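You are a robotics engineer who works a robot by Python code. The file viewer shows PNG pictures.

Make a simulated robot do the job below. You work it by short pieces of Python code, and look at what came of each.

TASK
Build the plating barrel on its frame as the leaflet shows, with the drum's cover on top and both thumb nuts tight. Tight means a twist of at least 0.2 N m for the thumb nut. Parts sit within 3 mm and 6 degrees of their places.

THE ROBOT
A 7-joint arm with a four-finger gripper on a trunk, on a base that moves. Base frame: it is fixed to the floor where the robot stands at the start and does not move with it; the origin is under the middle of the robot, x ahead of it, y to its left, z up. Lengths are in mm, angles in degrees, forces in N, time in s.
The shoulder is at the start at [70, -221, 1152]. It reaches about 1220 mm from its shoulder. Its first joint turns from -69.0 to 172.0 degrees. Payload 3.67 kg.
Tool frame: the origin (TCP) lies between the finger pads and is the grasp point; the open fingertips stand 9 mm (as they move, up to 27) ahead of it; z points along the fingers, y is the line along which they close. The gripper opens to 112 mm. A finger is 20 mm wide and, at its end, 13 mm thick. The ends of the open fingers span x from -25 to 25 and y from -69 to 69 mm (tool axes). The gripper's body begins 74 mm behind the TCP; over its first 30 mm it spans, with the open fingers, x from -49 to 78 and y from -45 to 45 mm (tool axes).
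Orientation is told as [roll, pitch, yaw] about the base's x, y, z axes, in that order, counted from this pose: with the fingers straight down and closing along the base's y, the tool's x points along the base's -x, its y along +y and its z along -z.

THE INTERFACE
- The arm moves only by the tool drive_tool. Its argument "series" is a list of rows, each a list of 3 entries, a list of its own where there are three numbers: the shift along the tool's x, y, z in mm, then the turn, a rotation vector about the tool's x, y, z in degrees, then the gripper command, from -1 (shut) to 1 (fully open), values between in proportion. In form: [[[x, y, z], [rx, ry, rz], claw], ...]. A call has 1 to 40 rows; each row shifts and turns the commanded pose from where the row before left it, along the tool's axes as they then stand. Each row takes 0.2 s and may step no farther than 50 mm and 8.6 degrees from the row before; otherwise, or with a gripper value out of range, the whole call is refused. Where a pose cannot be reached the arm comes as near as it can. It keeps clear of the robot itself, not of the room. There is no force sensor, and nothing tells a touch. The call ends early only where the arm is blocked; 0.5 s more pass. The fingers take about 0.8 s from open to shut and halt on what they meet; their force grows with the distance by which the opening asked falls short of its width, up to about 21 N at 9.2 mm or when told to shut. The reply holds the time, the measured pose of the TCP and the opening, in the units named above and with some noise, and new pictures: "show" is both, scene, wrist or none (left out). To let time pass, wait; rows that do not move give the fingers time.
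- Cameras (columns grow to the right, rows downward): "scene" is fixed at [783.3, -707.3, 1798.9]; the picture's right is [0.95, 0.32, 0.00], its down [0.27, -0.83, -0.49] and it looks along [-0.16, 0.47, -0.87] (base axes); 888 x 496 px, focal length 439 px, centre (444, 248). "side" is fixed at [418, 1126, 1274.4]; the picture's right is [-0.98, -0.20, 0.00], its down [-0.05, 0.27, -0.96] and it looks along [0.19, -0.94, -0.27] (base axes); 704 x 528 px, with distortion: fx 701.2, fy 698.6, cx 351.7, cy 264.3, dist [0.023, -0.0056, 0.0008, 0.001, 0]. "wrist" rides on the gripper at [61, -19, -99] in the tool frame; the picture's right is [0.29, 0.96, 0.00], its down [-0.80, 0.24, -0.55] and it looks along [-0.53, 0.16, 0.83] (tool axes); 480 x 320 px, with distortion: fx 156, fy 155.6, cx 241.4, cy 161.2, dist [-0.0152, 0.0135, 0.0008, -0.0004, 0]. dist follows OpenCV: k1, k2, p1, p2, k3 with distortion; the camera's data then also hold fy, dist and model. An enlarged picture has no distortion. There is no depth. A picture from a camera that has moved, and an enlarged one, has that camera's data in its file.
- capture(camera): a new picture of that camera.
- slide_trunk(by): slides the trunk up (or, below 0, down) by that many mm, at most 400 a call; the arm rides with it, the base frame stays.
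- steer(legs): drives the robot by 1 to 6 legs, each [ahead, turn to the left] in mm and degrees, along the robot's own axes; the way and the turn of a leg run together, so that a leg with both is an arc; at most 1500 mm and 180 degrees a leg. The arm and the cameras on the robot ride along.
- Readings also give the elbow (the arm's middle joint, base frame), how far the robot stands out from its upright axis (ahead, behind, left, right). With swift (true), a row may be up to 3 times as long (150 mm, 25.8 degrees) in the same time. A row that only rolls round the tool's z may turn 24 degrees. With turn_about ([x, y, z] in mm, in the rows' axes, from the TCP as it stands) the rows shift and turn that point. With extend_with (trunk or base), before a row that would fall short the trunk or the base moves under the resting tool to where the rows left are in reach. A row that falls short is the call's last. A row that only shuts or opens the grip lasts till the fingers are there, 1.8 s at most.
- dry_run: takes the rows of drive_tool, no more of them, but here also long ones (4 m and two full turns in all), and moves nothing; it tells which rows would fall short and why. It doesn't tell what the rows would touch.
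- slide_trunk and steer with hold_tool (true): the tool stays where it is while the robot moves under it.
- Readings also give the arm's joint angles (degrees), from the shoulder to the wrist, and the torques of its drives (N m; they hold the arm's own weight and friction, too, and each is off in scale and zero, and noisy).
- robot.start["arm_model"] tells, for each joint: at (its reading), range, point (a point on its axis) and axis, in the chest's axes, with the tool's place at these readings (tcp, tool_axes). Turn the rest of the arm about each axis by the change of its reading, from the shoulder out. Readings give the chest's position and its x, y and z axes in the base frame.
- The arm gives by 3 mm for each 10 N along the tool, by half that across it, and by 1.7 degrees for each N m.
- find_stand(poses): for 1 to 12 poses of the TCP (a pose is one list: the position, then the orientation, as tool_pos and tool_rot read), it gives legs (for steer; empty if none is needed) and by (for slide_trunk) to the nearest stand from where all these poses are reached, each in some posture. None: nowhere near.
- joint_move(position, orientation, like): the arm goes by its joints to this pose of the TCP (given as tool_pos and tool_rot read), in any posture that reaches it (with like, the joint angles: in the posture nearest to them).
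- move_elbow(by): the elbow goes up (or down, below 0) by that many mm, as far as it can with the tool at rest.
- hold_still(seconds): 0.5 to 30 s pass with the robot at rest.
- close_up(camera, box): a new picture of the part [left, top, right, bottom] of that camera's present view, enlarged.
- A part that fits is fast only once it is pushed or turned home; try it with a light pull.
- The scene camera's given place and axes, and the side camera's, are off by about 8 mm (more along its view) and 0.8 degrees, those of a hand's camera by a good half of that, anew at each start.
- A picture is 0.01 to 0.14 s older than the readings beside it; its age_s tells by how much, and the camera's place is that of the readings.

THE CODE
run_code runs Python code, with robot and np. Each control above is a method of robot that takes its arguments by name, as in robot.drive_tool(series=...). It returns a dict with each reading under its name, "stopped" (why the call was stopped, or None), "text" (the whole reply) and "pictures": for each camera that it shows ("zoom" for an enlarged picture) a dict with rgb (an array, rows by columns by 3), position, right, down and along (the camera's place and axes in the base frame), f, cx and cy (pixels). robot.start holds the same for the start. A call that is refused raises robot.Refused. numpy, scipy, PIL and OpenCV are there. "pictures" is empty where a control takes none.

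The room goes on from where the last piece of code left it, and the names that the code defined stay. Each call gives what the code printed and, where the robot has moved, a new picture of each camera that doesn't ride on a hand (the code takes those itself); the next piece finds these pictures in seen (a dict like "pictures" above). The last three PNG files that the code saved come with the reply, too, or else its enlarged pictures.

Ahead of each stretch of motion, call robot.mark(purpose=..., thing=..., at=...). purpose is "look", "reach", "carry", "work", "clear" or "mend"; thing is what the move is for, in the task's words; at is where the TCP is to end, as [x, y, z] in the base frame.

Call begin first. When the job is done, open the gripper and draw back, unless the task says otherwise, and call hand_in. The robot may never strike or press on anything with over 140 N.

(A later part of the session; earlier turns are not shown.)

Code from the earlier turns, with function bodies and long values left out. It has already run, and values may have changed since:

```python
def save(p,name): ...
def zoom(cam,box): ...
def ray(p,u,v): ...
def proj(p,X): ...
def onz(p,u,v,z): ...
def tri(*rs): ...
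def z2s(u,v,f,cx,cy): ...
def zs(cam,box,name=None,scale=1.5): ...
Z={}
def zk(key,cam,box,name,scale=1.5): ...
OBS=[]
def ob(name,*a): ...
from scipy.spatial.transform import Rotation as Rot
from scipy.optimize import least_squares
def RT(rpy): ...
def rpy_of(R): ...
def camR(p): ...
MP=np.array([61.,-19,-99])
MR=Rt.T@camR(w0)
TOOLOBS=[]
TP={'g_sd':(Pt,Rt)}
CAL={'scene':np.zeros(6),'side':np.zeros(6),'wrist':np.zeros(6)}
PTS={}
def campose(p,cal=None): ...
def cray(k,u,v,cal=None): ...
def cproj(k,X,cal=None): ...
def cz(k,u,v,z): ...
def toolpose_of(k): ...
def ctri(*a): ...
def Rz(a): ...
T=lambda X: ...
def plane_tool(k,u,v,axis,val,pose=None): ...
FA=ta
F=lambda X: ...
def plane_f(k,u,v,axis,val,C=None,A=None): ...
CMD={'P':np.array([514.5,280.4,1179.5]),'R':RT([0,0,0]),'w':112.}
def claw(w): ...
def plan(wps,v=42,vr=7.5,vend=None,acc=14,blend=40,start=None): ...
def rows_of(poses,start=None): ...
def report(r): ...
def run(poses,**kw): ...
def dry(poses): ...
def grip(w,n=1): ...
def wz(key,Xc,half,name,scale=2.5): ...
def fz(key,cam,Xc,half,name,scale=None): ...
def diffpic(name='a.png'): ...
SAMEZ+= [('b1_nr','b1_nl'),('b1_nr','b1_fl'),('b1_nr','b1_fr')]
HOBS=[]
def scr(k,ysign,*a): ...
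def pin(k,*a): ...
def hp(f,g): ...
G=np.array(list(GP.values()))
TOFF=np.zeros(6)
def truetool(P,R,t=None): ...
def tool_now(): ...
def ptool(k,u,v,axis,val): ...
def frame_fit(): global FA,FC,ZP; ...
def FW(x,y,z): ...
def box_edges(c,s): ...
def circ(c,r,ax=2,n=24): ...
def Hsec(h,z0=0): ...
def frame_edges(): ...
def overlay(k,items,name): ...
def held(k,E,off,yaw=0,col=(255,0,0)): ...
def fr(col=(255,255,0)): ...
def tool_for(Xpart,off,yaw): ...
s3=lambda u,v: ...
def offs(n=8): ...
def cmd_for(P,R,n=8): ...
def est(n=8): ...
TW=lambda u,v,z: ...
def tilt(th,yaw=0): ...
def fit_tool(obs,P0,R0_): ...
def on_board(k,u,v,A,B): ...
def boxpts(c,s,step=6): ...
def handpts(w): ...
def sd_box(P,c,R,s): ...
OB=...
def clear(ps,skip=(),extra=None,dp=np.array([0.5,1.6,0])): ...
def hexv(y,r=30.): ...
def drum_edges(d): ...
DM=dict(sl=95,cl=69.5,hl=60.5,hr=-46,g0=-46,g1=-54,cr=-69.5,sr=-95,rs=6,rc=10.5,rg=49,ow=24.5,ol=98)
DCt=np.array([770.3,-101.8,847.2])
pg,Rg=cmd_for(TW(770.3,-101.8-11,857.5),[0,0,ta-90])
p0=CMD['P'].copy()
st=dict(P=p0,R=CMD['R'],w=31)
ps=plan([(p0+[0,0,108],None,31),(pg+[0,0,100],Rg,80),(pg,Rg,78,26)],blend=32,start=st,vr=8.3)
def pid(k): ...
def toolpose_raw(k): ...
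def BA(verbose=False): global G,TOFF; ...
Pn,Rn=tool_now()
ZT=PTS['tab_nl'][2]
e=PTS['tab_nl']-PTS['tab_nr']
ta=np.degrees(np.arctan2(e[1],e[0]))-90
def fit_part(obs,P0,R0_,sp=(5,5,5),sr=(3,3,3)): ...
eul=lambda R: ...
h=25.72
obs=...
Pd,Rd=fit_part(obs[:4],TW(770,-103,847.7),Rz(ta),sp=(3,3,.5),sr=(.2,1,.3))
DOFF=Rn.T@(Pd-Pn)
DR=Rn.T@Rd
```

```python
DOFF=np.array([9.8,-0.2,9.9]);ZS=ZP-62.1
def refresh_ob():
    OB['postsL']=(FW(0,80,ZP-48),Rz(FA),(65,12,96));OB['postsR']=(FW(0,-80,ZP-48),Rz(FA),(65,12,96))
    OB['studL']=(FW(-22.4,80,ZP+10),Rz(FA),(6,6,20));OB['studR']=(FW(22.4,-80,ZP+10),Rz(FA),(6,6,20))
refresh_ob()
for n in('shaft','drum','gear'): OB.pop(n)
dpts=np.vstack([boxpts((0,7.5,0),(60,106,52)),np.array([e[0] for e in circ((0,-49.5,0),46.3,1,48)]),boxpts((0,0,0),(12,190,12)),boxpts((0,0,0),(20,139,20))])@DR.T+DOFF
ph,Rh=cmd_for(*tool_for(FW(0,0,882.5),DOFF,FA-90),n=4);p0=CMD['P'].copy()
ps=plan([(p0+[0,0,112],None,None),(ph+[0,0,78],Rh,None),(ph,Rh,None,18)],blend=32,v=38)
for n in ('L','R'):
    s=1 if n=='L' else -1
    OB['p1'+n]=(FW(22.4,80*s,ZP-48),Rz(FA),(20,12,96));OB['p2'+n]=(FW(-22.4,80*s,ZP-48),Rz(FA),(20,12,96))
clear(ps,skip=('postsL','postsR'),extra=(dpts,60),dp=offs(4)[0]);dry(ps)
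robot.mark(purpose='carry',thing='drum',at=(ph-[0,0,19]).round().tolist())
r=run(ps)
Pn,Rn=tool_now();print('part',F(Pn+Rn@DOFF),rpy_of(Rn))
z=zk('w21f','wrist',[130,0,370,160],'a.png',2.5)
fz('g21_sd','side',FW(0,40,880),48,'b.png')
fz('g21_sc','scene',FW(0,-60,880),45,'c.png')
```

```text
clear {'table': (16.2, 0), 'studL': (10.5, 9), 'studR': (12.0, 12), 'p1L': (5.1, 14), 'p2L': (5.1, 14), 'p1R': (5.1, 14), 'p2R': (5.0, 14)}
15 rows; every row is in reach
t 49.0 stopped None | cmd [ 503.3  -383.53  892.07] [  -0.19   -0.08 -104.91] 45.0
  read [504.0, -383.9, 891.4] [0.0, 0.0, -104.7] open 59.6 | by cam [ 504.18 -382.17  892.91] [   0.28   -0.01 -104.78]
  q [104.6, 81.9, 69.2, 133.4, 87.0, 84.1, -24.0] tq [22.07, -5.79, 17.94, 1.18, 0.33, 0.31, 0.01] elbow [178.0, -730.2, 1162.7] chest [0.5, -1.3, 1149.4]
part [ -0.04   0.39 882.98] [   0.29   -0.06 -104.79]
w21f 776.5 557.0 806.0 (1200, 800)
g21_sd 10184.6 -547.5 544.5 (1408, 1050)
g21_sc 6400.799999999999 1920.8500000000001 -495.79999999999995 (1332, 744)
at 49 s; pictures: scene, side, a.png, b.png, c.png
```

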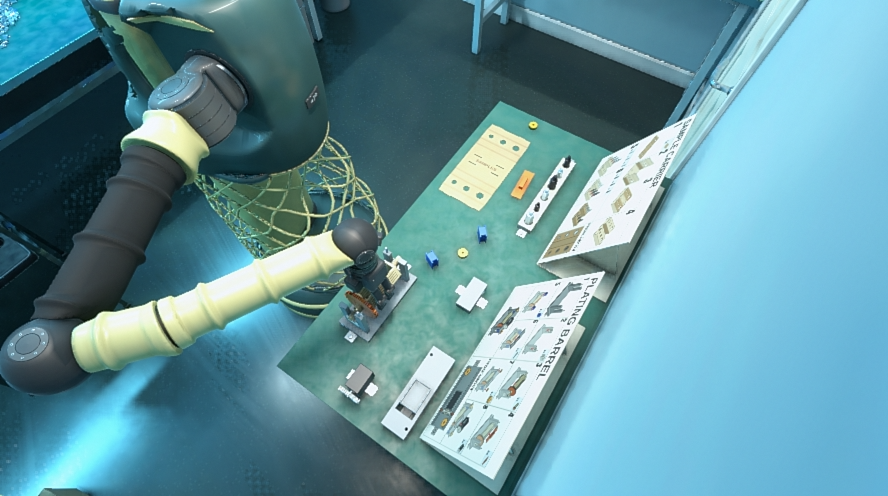

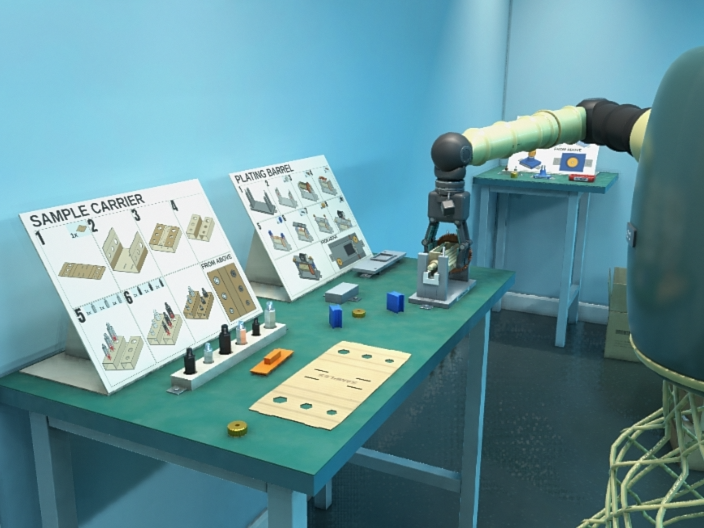

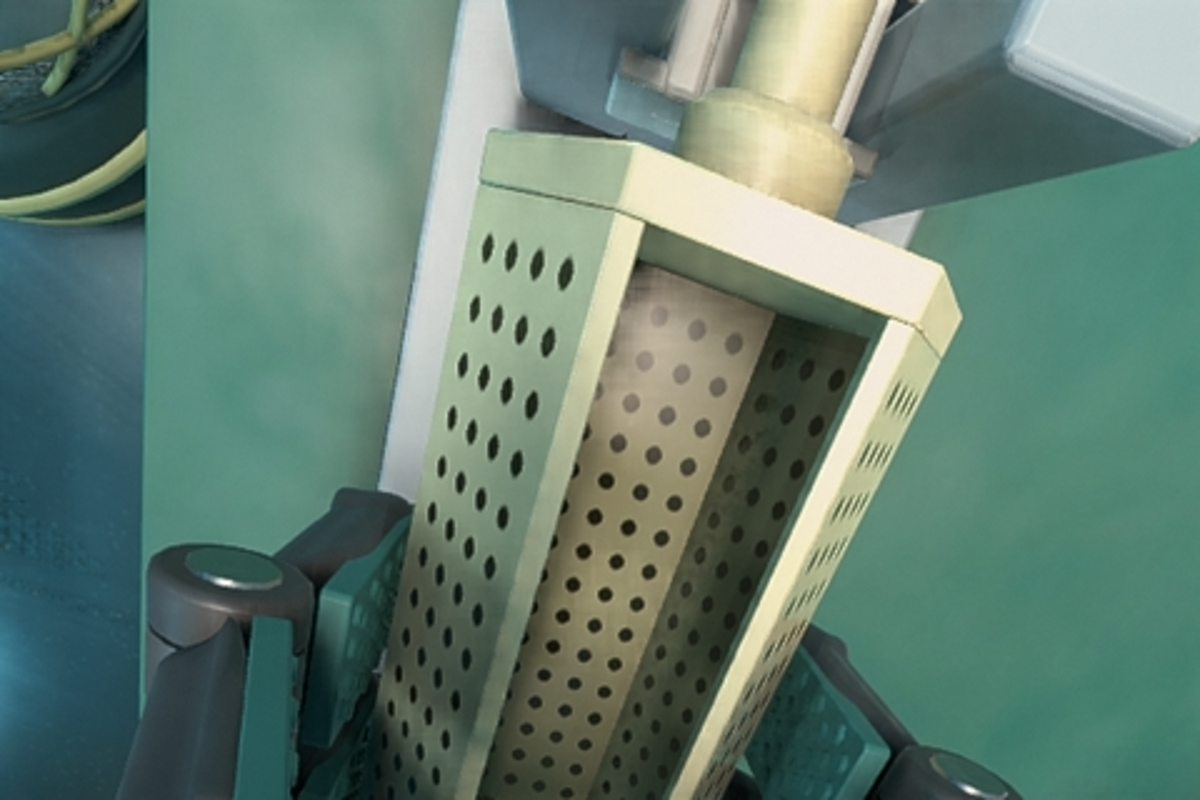

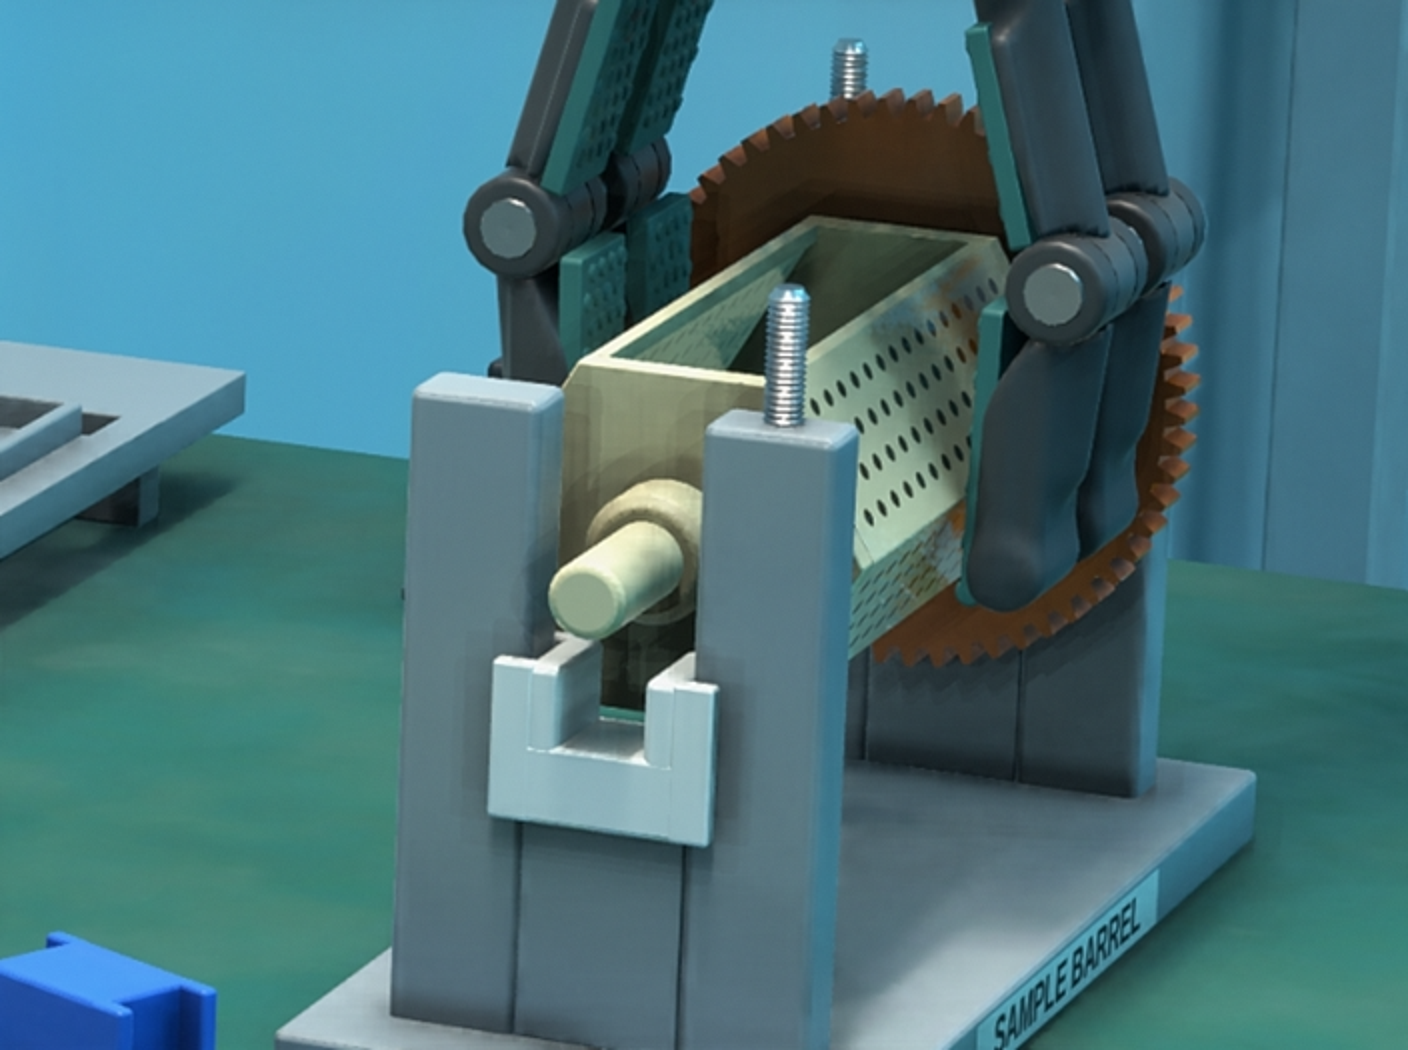

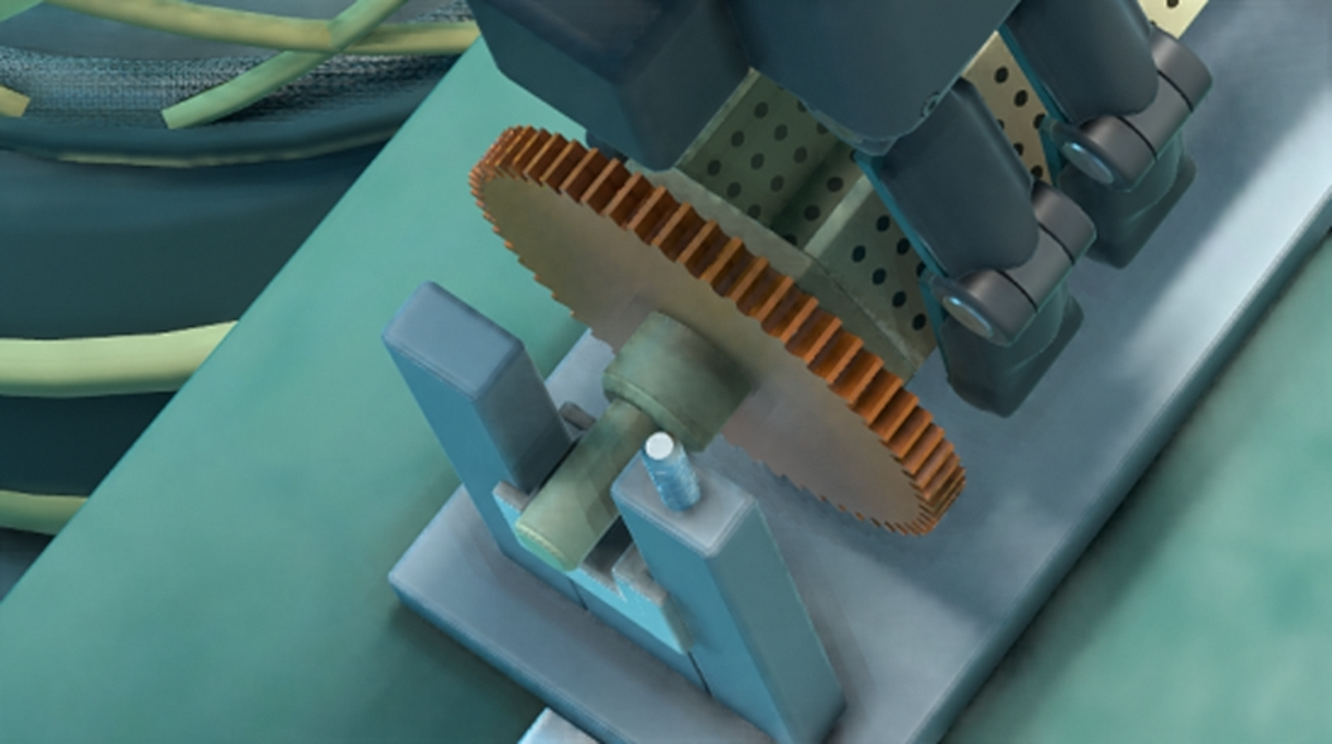

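```python
def bearing_edges():
    return Hsec(24.3)+box_edges((0,0,18.2),(13,18.5,12.2))
BE=[(bearing_edges(),FW(0,s*80,ZS),Rz(FA),(0,255,255)) for s in(-1,1)]
def heldR(k,E,off,Rl,col=(255,0,0)):
    P,R=truetool(*toolpose_of(k));return (E,P+R@np.array(off,float),R@Rl,col)
DR=np.array([[0,1,0],[1,0,0],[0,0,-1.]])
for k,n in [('w21f','a.png'),('g21_sd','b.png'),('g21_sc','c.png')]: overlay(k,BE+[heldR(k,drum_edges(DM),DOFF,DR)],n)
print('shaft end',plane_f('g21_sd',587,601,1,95.2),'notch',plane_f('g21_sd',553,750,1,89.25),plane_f('g21_sd',646,763,1,89.25))
```

```text
shaft end [  0.44  95.2  882.19] notch [  6.78  89.25 857.4 ] [ -7.48  89.25 857.46]
at 49 s; pictures: a.png, b.png, c.png
```

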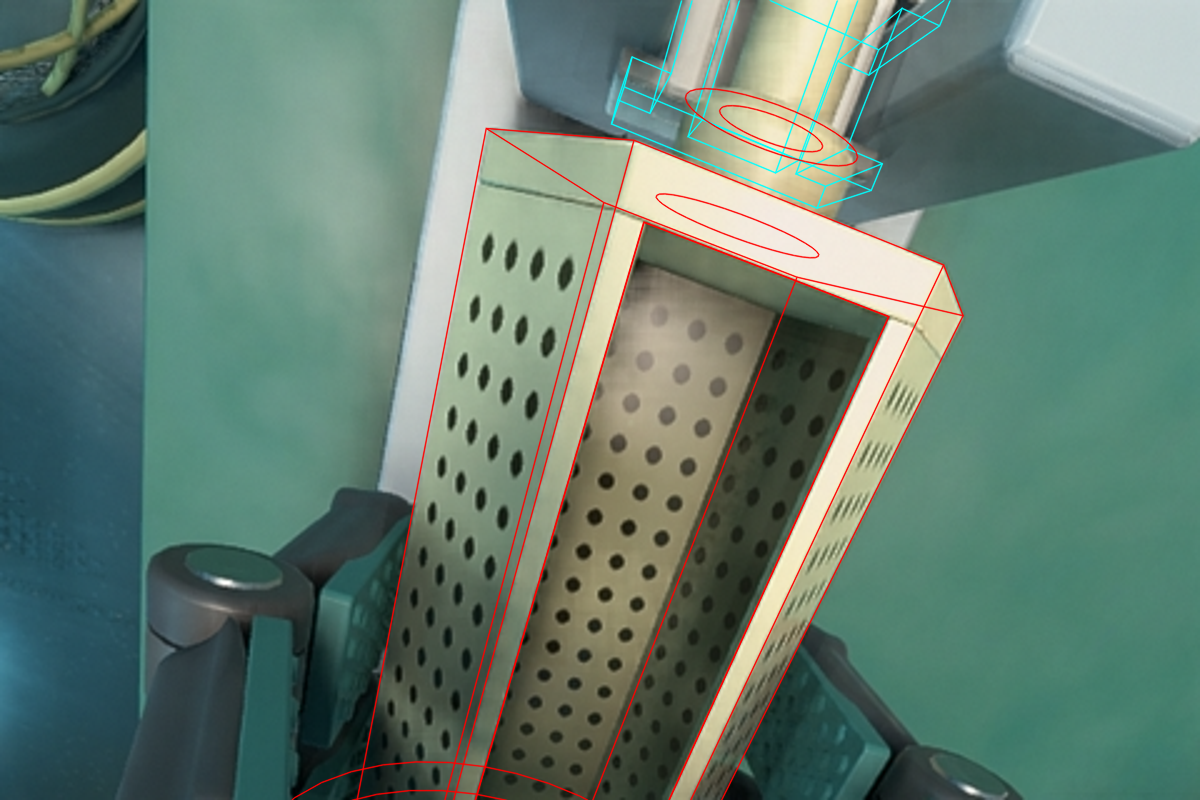

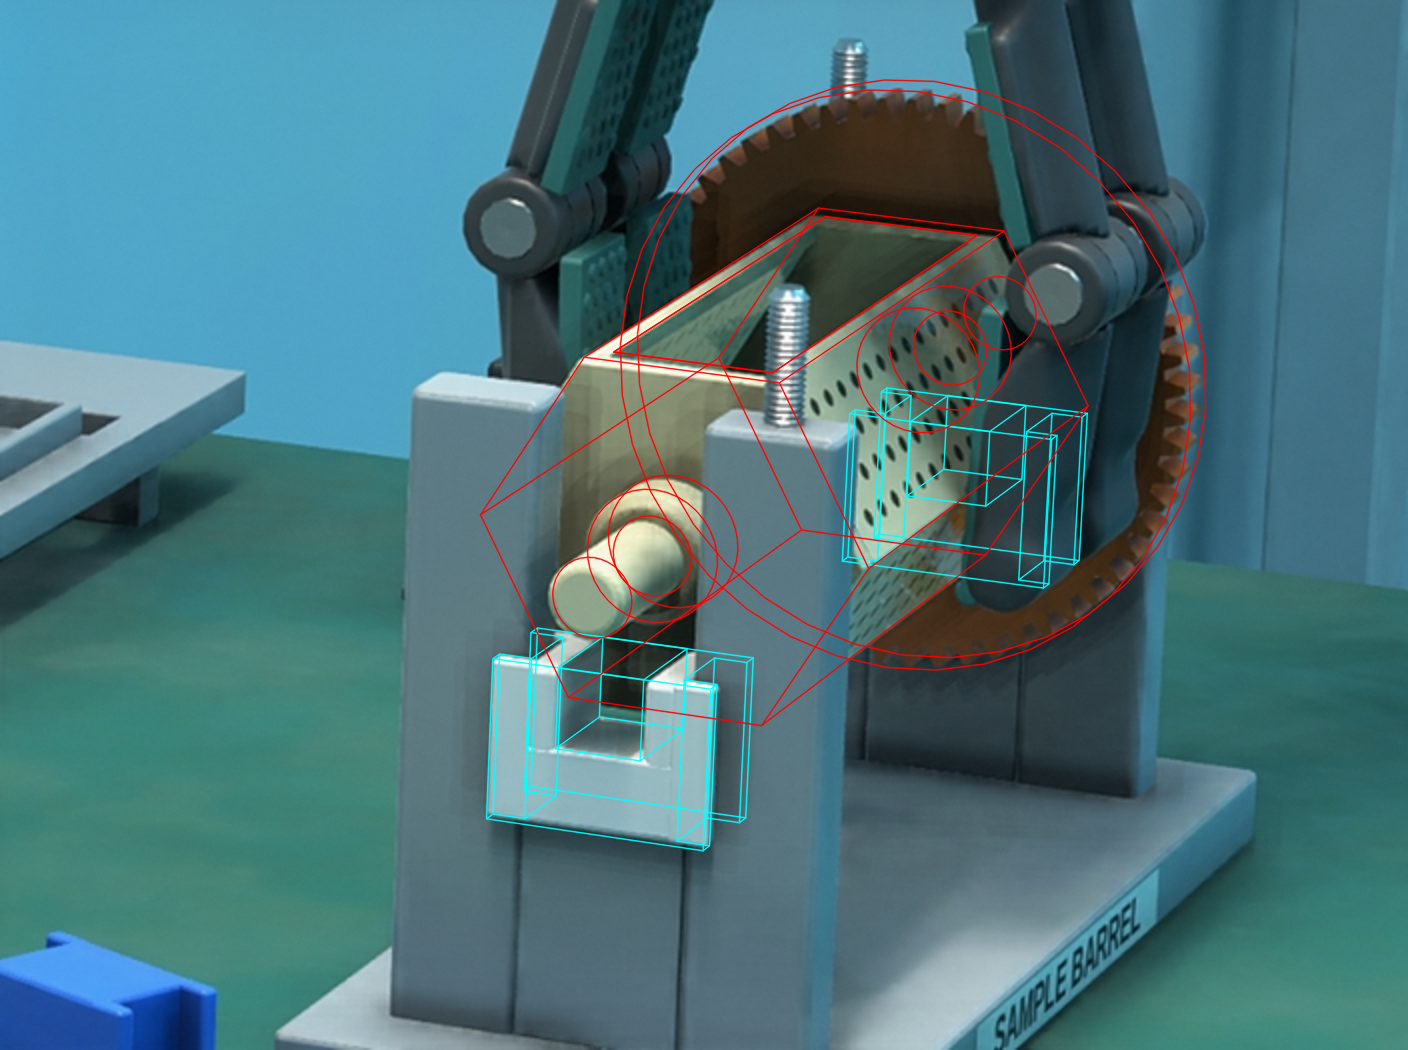

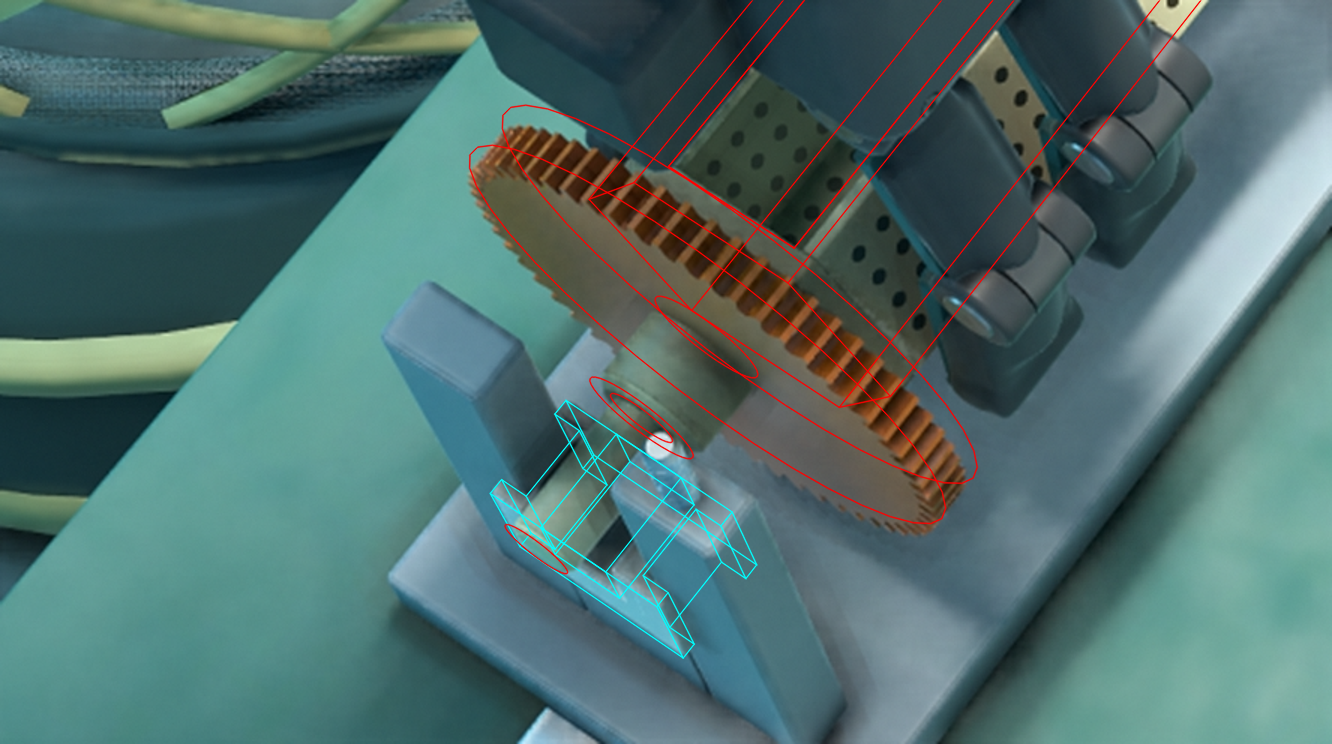

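```python
p=CMD['P']+Rz(FA)@[-0.6,0.5,0]
r=run(plan([(p+[0,0,-2],None,None,5),(p+[0,0,-19.0],None,None,7)],blend=1,vend=3))
Pn,Rn=tool_now();print('part',F(Pn+Rn@DOFF),rpy_of(Rn))
z=zk('w22f','wrist',[130,0,370,160],'a.png',2.5)
fz('g22_sd','side',FW(0,40,880),48,'b.png')
fz('g22_sc','scene',FW(0,-60,880),45,'c.png')
```

```text
t 50.0 stopped None | cmd [ 502.85 -382.89  873.07] [  -0.19   -0.08 -104.91] 45.0
  read [502.6, -382.1, 871.8] [0.0, 0.0, -104.7] open 59.6 | by cam [ 504.14 -383.01  874.23] [   0.24   -0.05 -104.73]
  q [103.7, 81.8, 68.2, 133.3, 85.6, 82.7, -23.8] tq [21.19, -5.69, 16.01, 1.15, 0.43, 0.14, 0.02] elbow [178.0, -730.8, 1156.8] chest [0.3, -1.2, 1145.4]
part [  0.12  -0.44 864.3 ] [   0.24   -0.1  -104.74]
w22f 776.5 557.0 806.0 (1200, 800)
g22_sd 10184.6 -547.5 544.5 (1408, 1050)
g22_sc 6400.799999999999 1920.8500000000001 -495.79999999999995 (1332, 744)
at 50 s; pictures: scene, side, a.png, b.png, c.png
```

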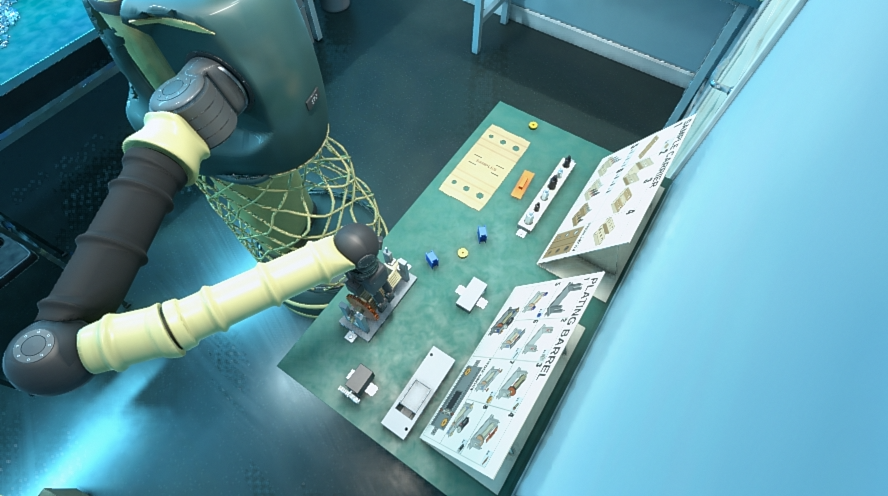

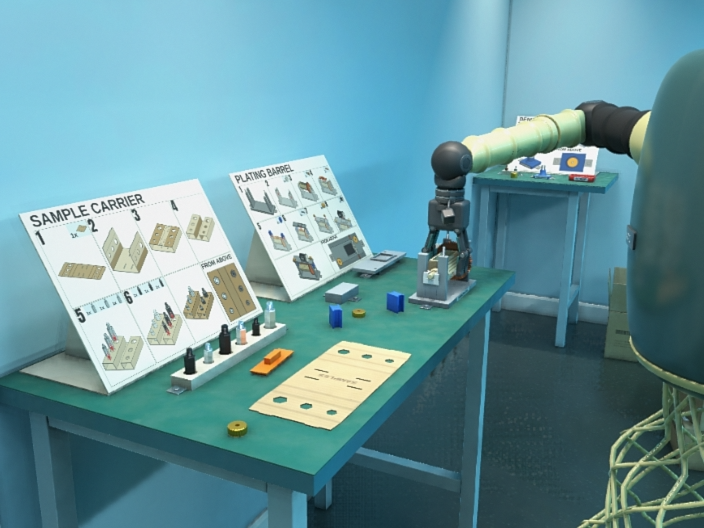

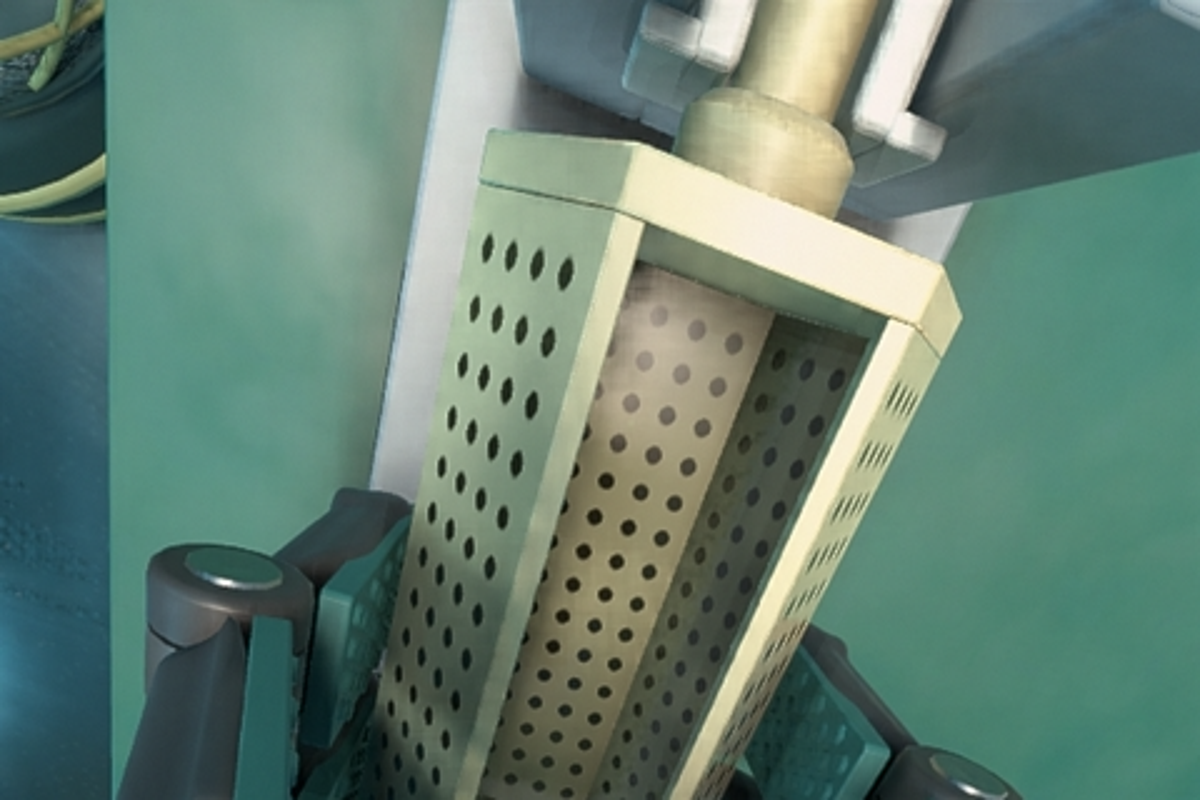

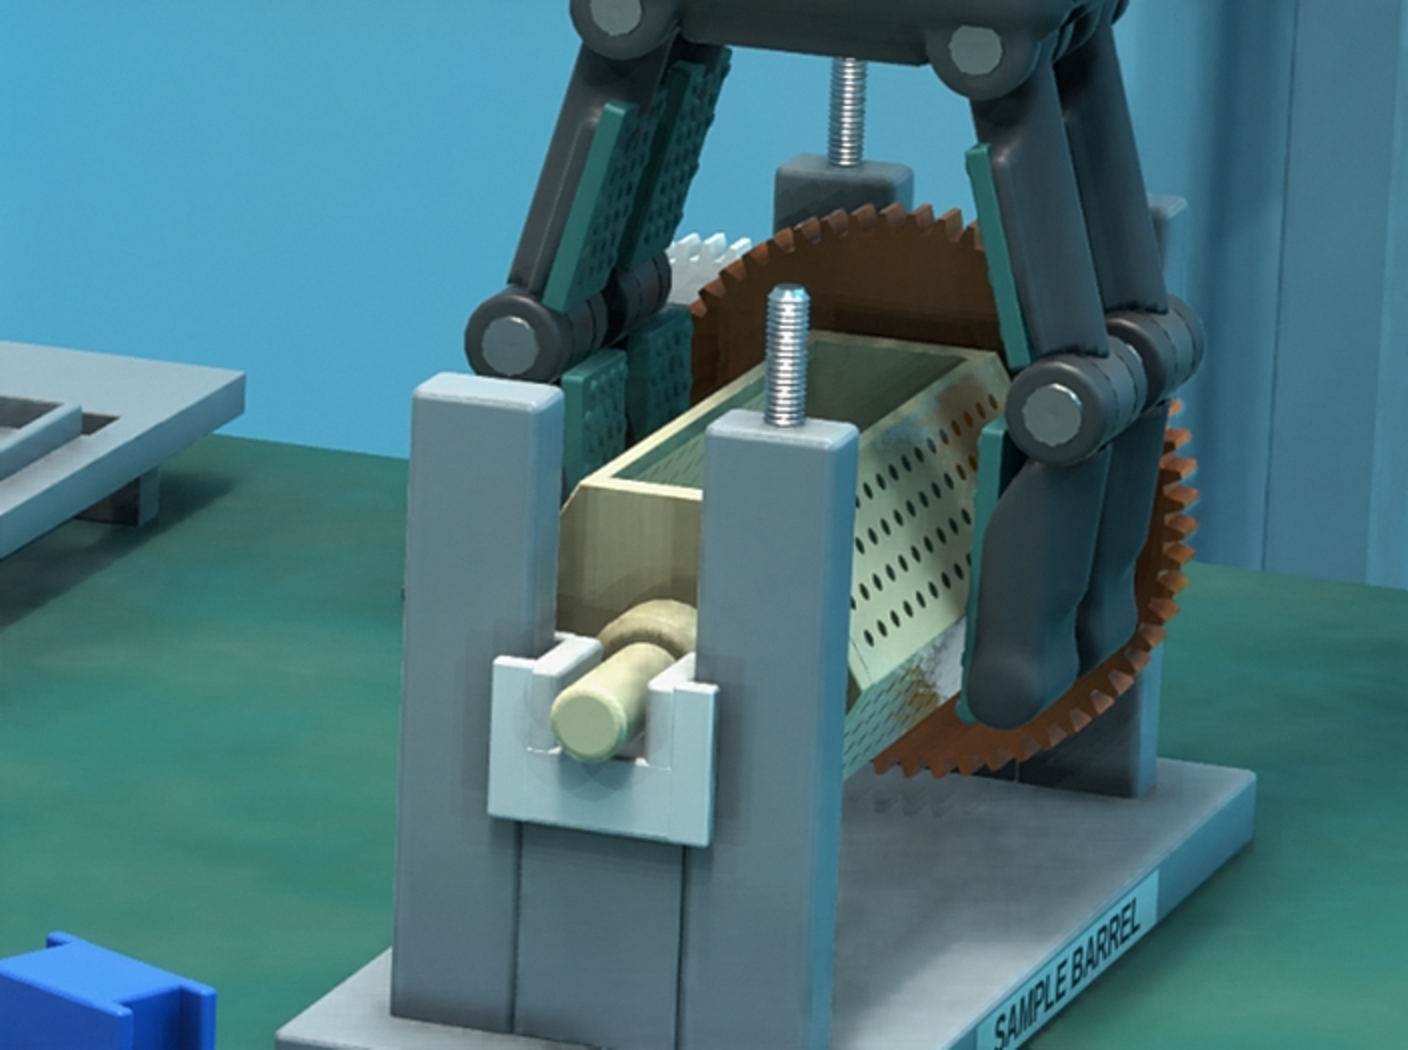

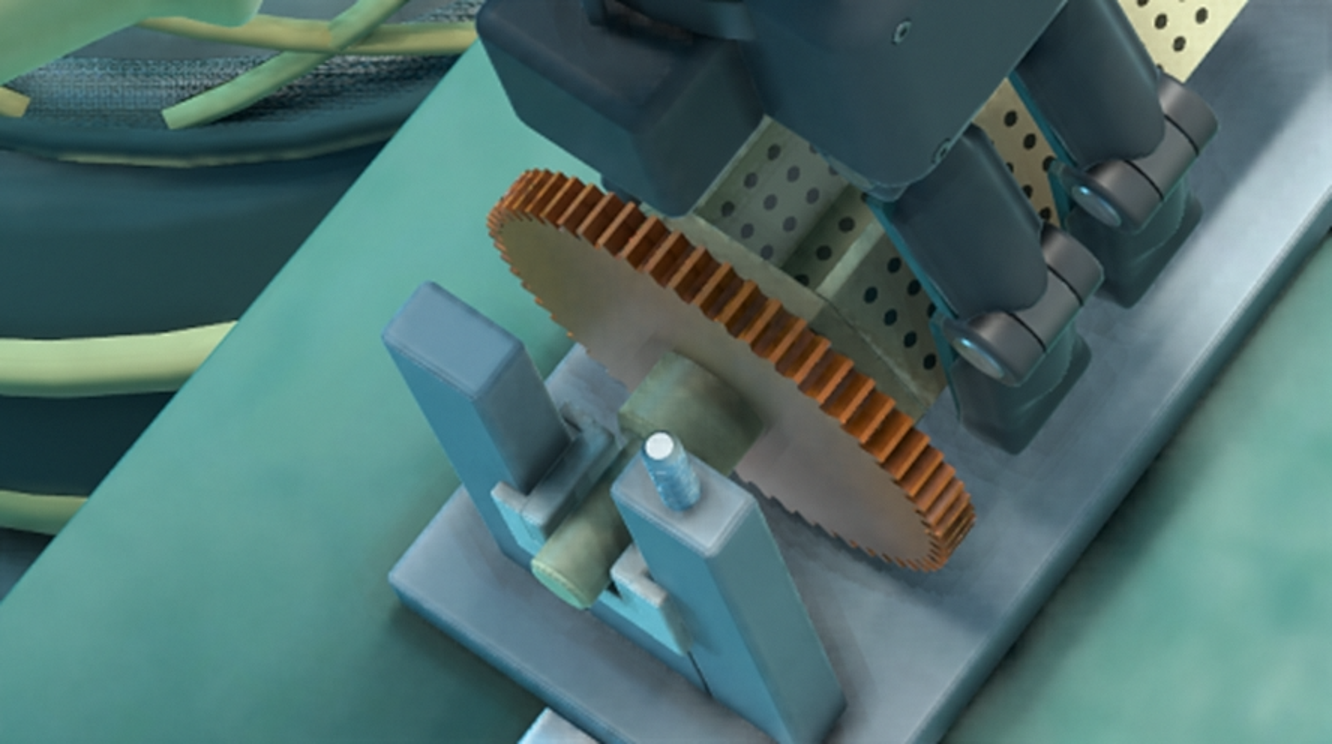

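```python
robot.mark(purpose='clear',thing='drum',at=(CMD['P']+[0,0,90]).round().tolist())
r=run(grip(74))
fz('g23_sd','side',FW(0,40,880),48,'a.png')
Q=np.array([PTS[n] for n in('cov_nl','cov_fl','cov_fr','cov_nr')]);CC=Q.mean(0);e=Q[0]+Q[1]-Q[2]-Q[3];CA=np.degrees(np.arctan2(e[1],e[0]))-90
print(CC,CA,(Q-CC)@Rz(CA))
cf=lambda X:(np.array(X)-CC)@Rz(CA)
for a in [(('c_sc',662,243),('c_sd',637,470)),(('c_sc',712,263),('c_sd',549,458)),(('c_sc',631,404),('c_sd',703,339)),(('c_sc',574,384),('c_sd',786,352))]:
    X,e=ctri(*a);print('handle',cf(X),e)
for u,v in [(401,679),(572,709)]: print('plug',cf(cz('c_sd',u,v,ZT)))
print('plate',plane_f('c_sd',584,698,1,50.9,CC,CA),plane_f('c_sd',354,657,1,50.9,CC,CA))
def cover_edges(): return box_edges((0,0,-1.25),(30,102,2.5))+box_edges((0,0,6),(12,44,12))+box_edges((0,0,-5),(23,94,5))
fz('c2_sd','side',CC,45,'b.png');overlay('c2_sd',[(cover_edges(),CC,Rz(CA),(255,0,0))],'b.png')
fz('c2_sc','scene',CC,42,'c.png');overlay('c2_sc',[(cover_edges(),CC,Rz(CA),(255,0,0))],'c.png')
```

```text
t 50.6 stopped None | cmd [ 502.85 -382.89  873.07] [  -0.19   -0.08 -104.91] 74
  read [503.4, -383.2, 872.2] [0.0, 0.1, -104.7] open 73.9 | by cam [ 503.49 -382.    874.16] [   0.25    0.02 -104.74]
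  q [103.6, 81.8, 68.1, 133.3, 85.5, 82.6, -23.8] tq [21.03, -5.88, 17.2, 0.63, 0.33, 0.17, 0.07] elbow [178.0, -730.8, 1156.8] chest [0.4, -1.2, 1145.3]
g23_sd 10184.6 -547.5 544.5 (1408, 1050)
[758.03  86.99 806.54] -9.892888154866526 [[-14.95  50.84  -0.03]
 [ 14.95  51.02  -0.  ]
 [ 14.78 -50.95   0.01]
 [-14.78 -50.92   0.02]]
handle [-5.13 19.28 11.99] [0.5954320865218843, 0.5954320865219683]
handle [ 5.71 19.8  11.86] [0.09091182703899992, 0.09091182703903575]
handle [  5.47 -19.1   12.29] [0.20372527201879068, 0.2037252720191119]
handle [ -5.79 -19.7   12.12] [0.05548044001097489, 0.055480440010664156]
plug [12.22 44.75 -7.24]
plug [-10.1   44.51  -7.24]
plate [-15.16  50.9   -2.3 ] [14.86 50.9  -2.37]
c2_sd 10788.8 1930.1 -950.9 (1408, 1050)
c2_sc 6945.599999999999 -568.4000000000001 1393.3000000000002 (1332, 744)
at 51 s; pictures: scene, side, a.png, b.png, c.png
```

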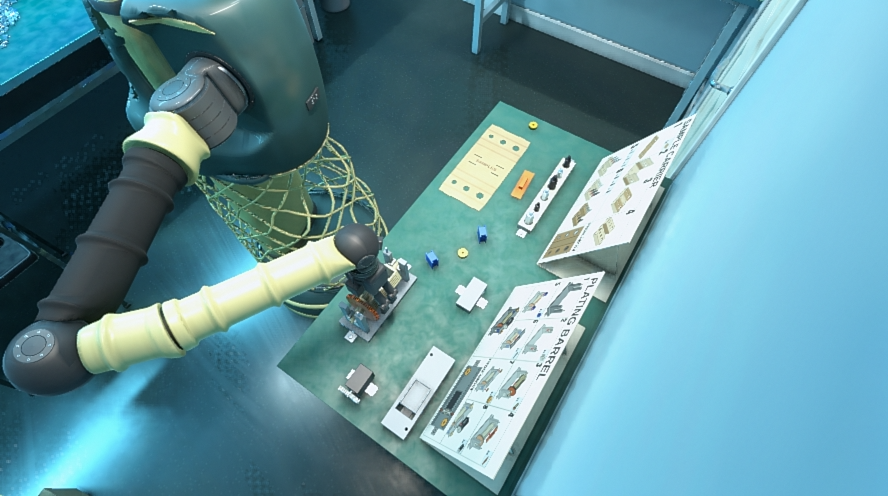

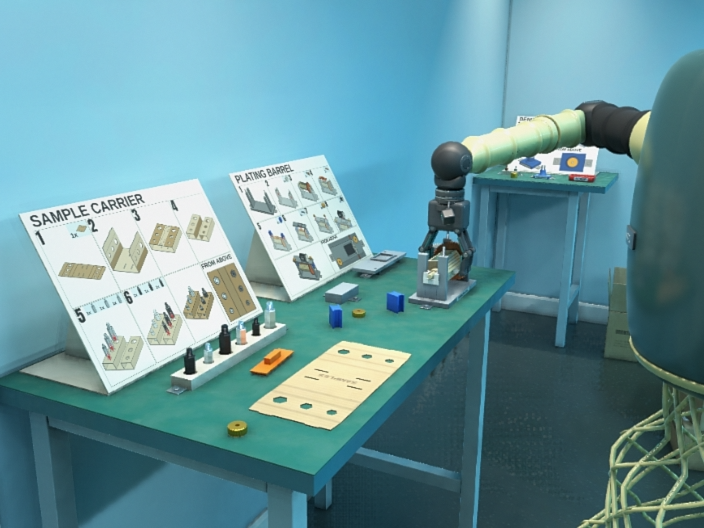

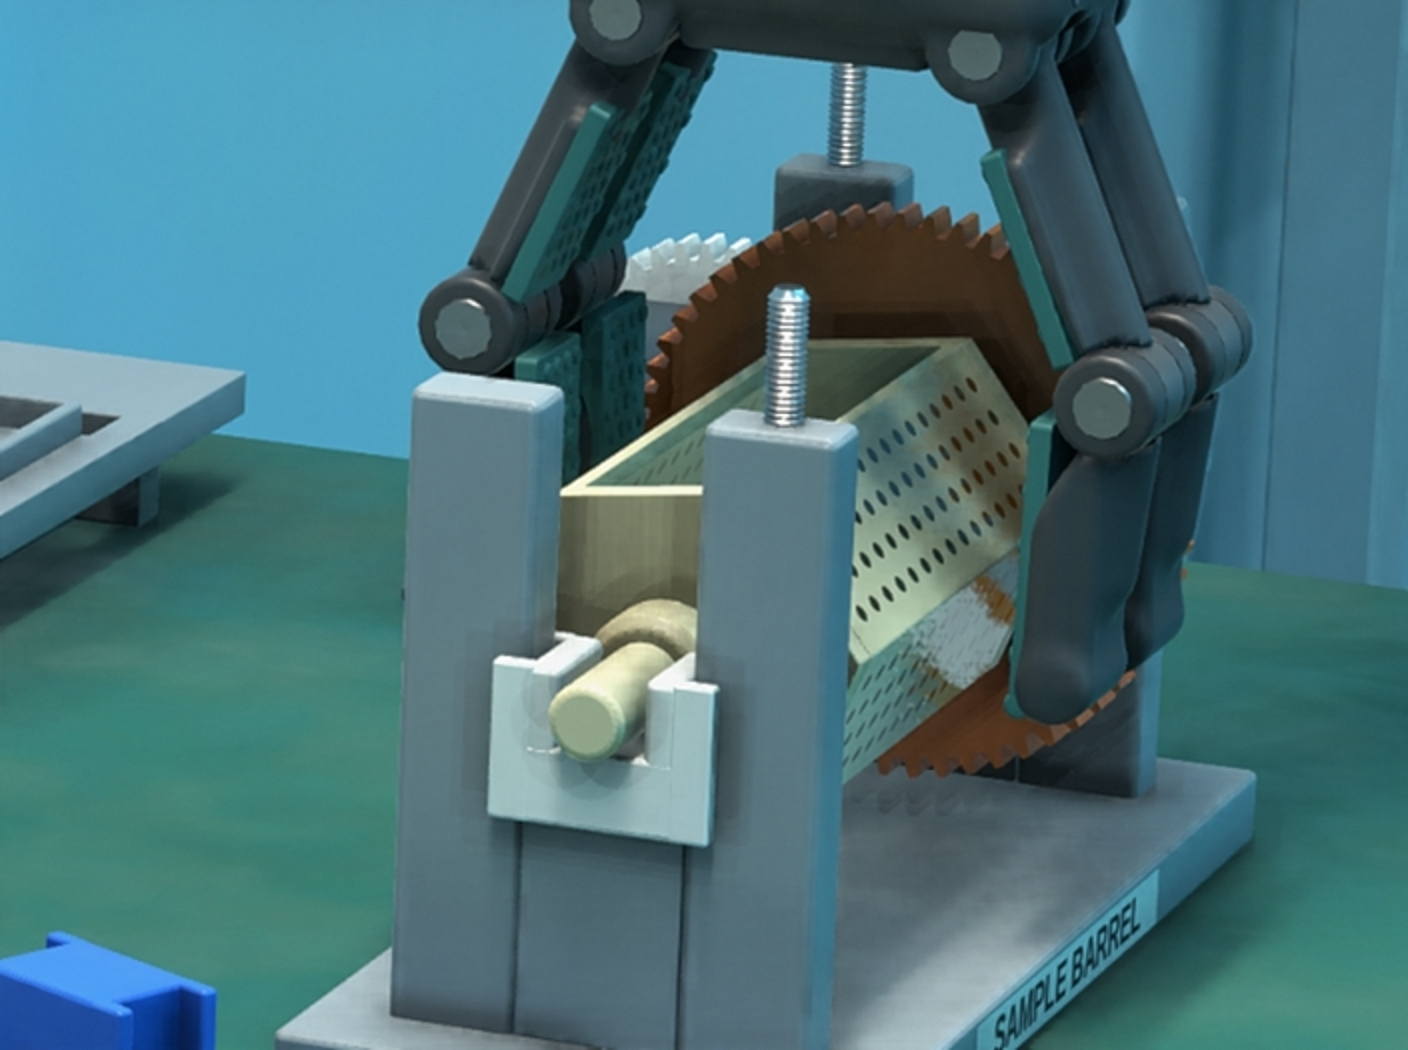

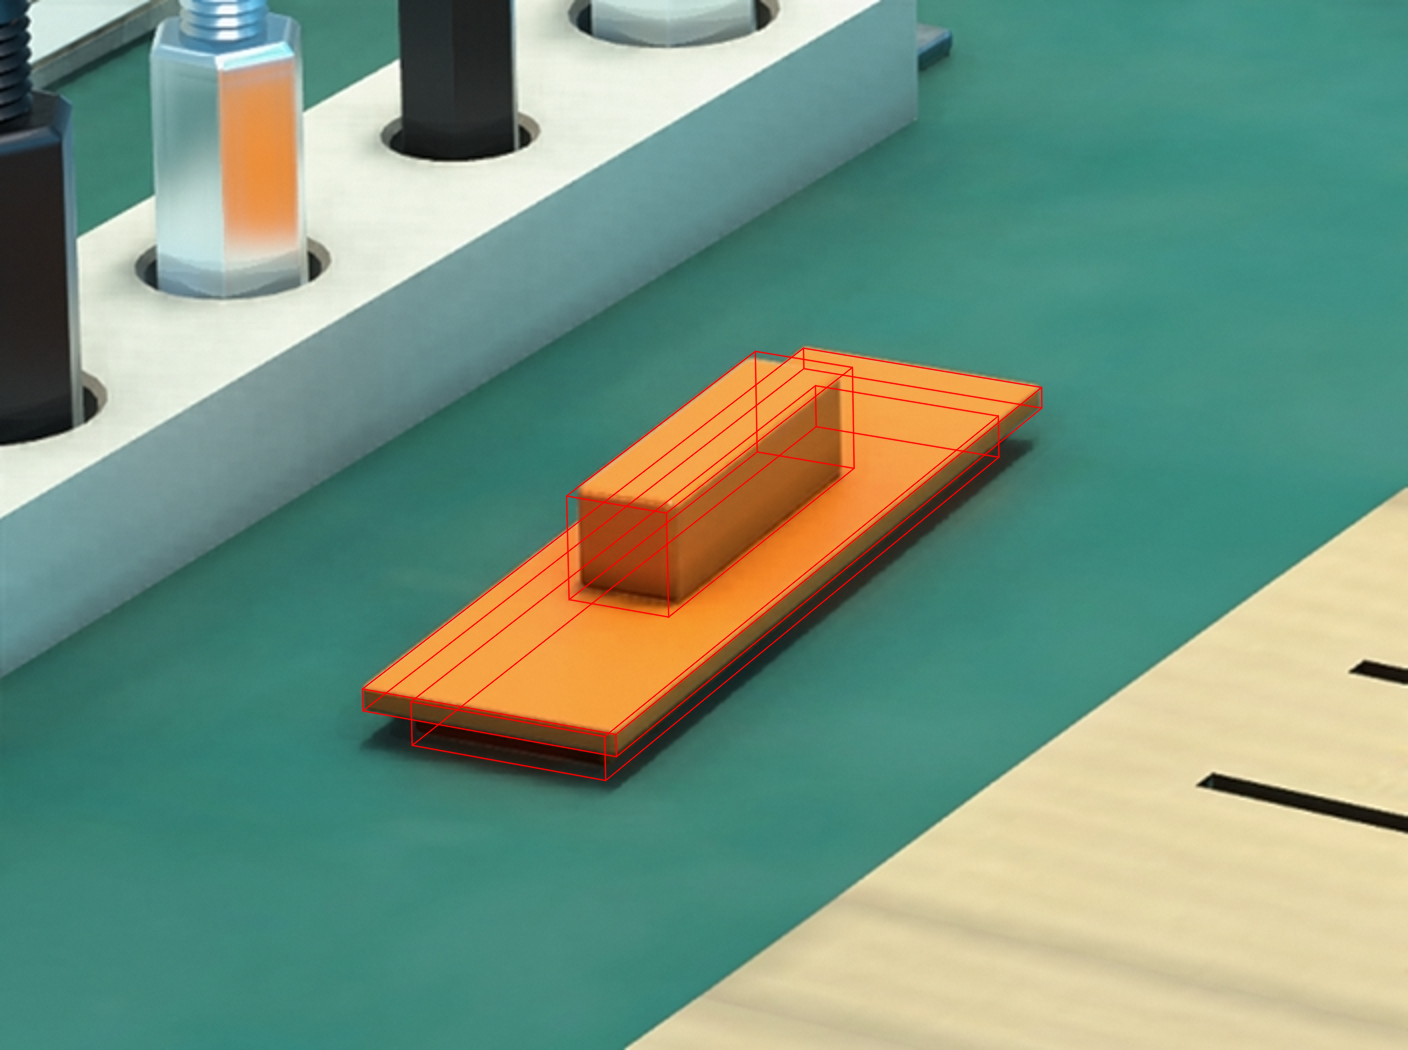

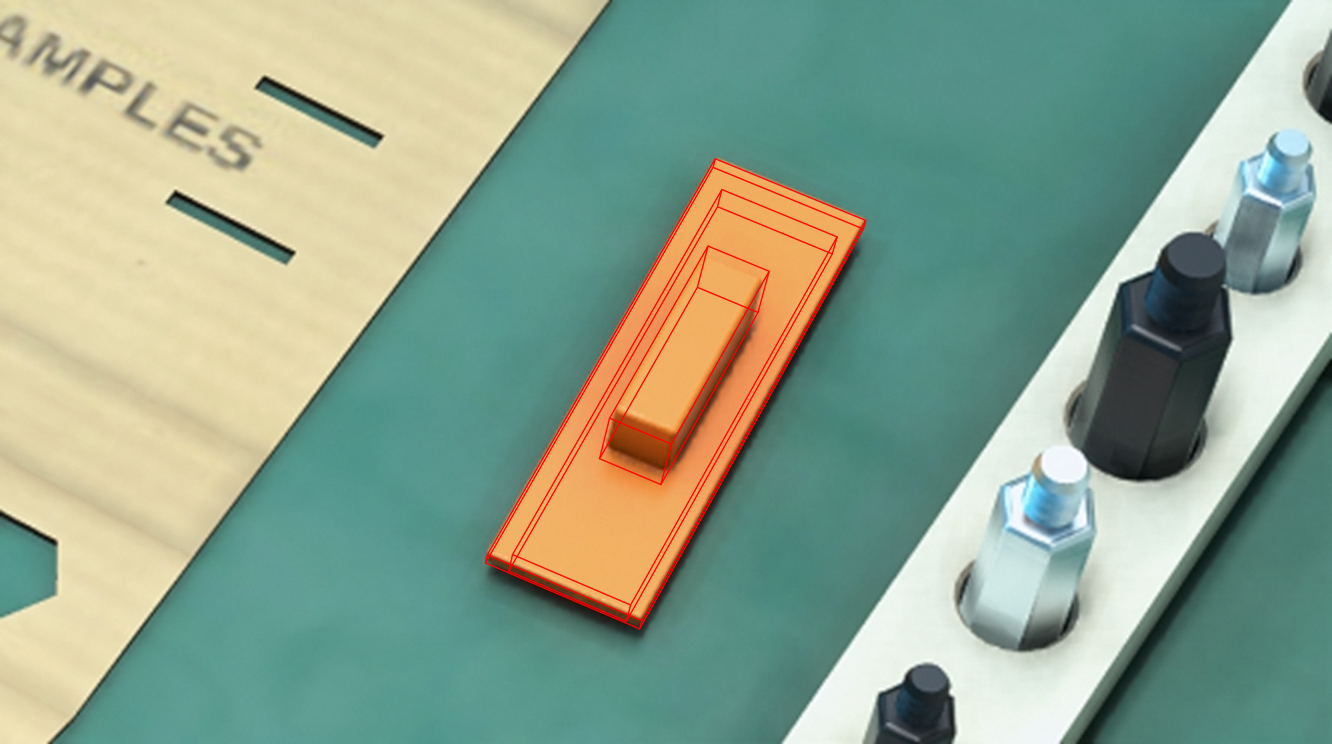

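```python
def drum_angle(tag,name):
    wz(tag,FW(0,60,880),60,name)
drum_angle('w23','a.png')
r=robot.hold_still(seconds=0.5);report(r)
drum_angle('w24','b.png')
fz('g24_sd','side',FW(0,40,880),48,'c.png')
```

```text
w23 1550.25 174.75 1562.75 (1200, 800)
t 51.4 stopped None | cmd [ 502.85 -382.89  873.07] [  -0.19   -0.08 -104.91] 74
  read [503.4, -383.2, 872.2] [0.0, 0.1, -104.7] open 73.9 | by cam [ 503.49 -382.1   874.16] [   0.26    0.02 -104.74]
  q [103.6, 81.8, 68.1, 133.3, 85.5, 82.6, -23.8] tq [21.47, -5.93, 17.41, 1.51, 0.31, 0.24, 0.05] elbow [178.0, -730.8, 1156.8] chest [0.5, -1.2, 1145.3]
w24 1550.25 174.75 1562.75 (1200, 800)
g24_sd 10184.6 -547.5 544.5 (1408, 1050)
at 51 s; pictures: scene, side, a.png, b.png, c.png
```

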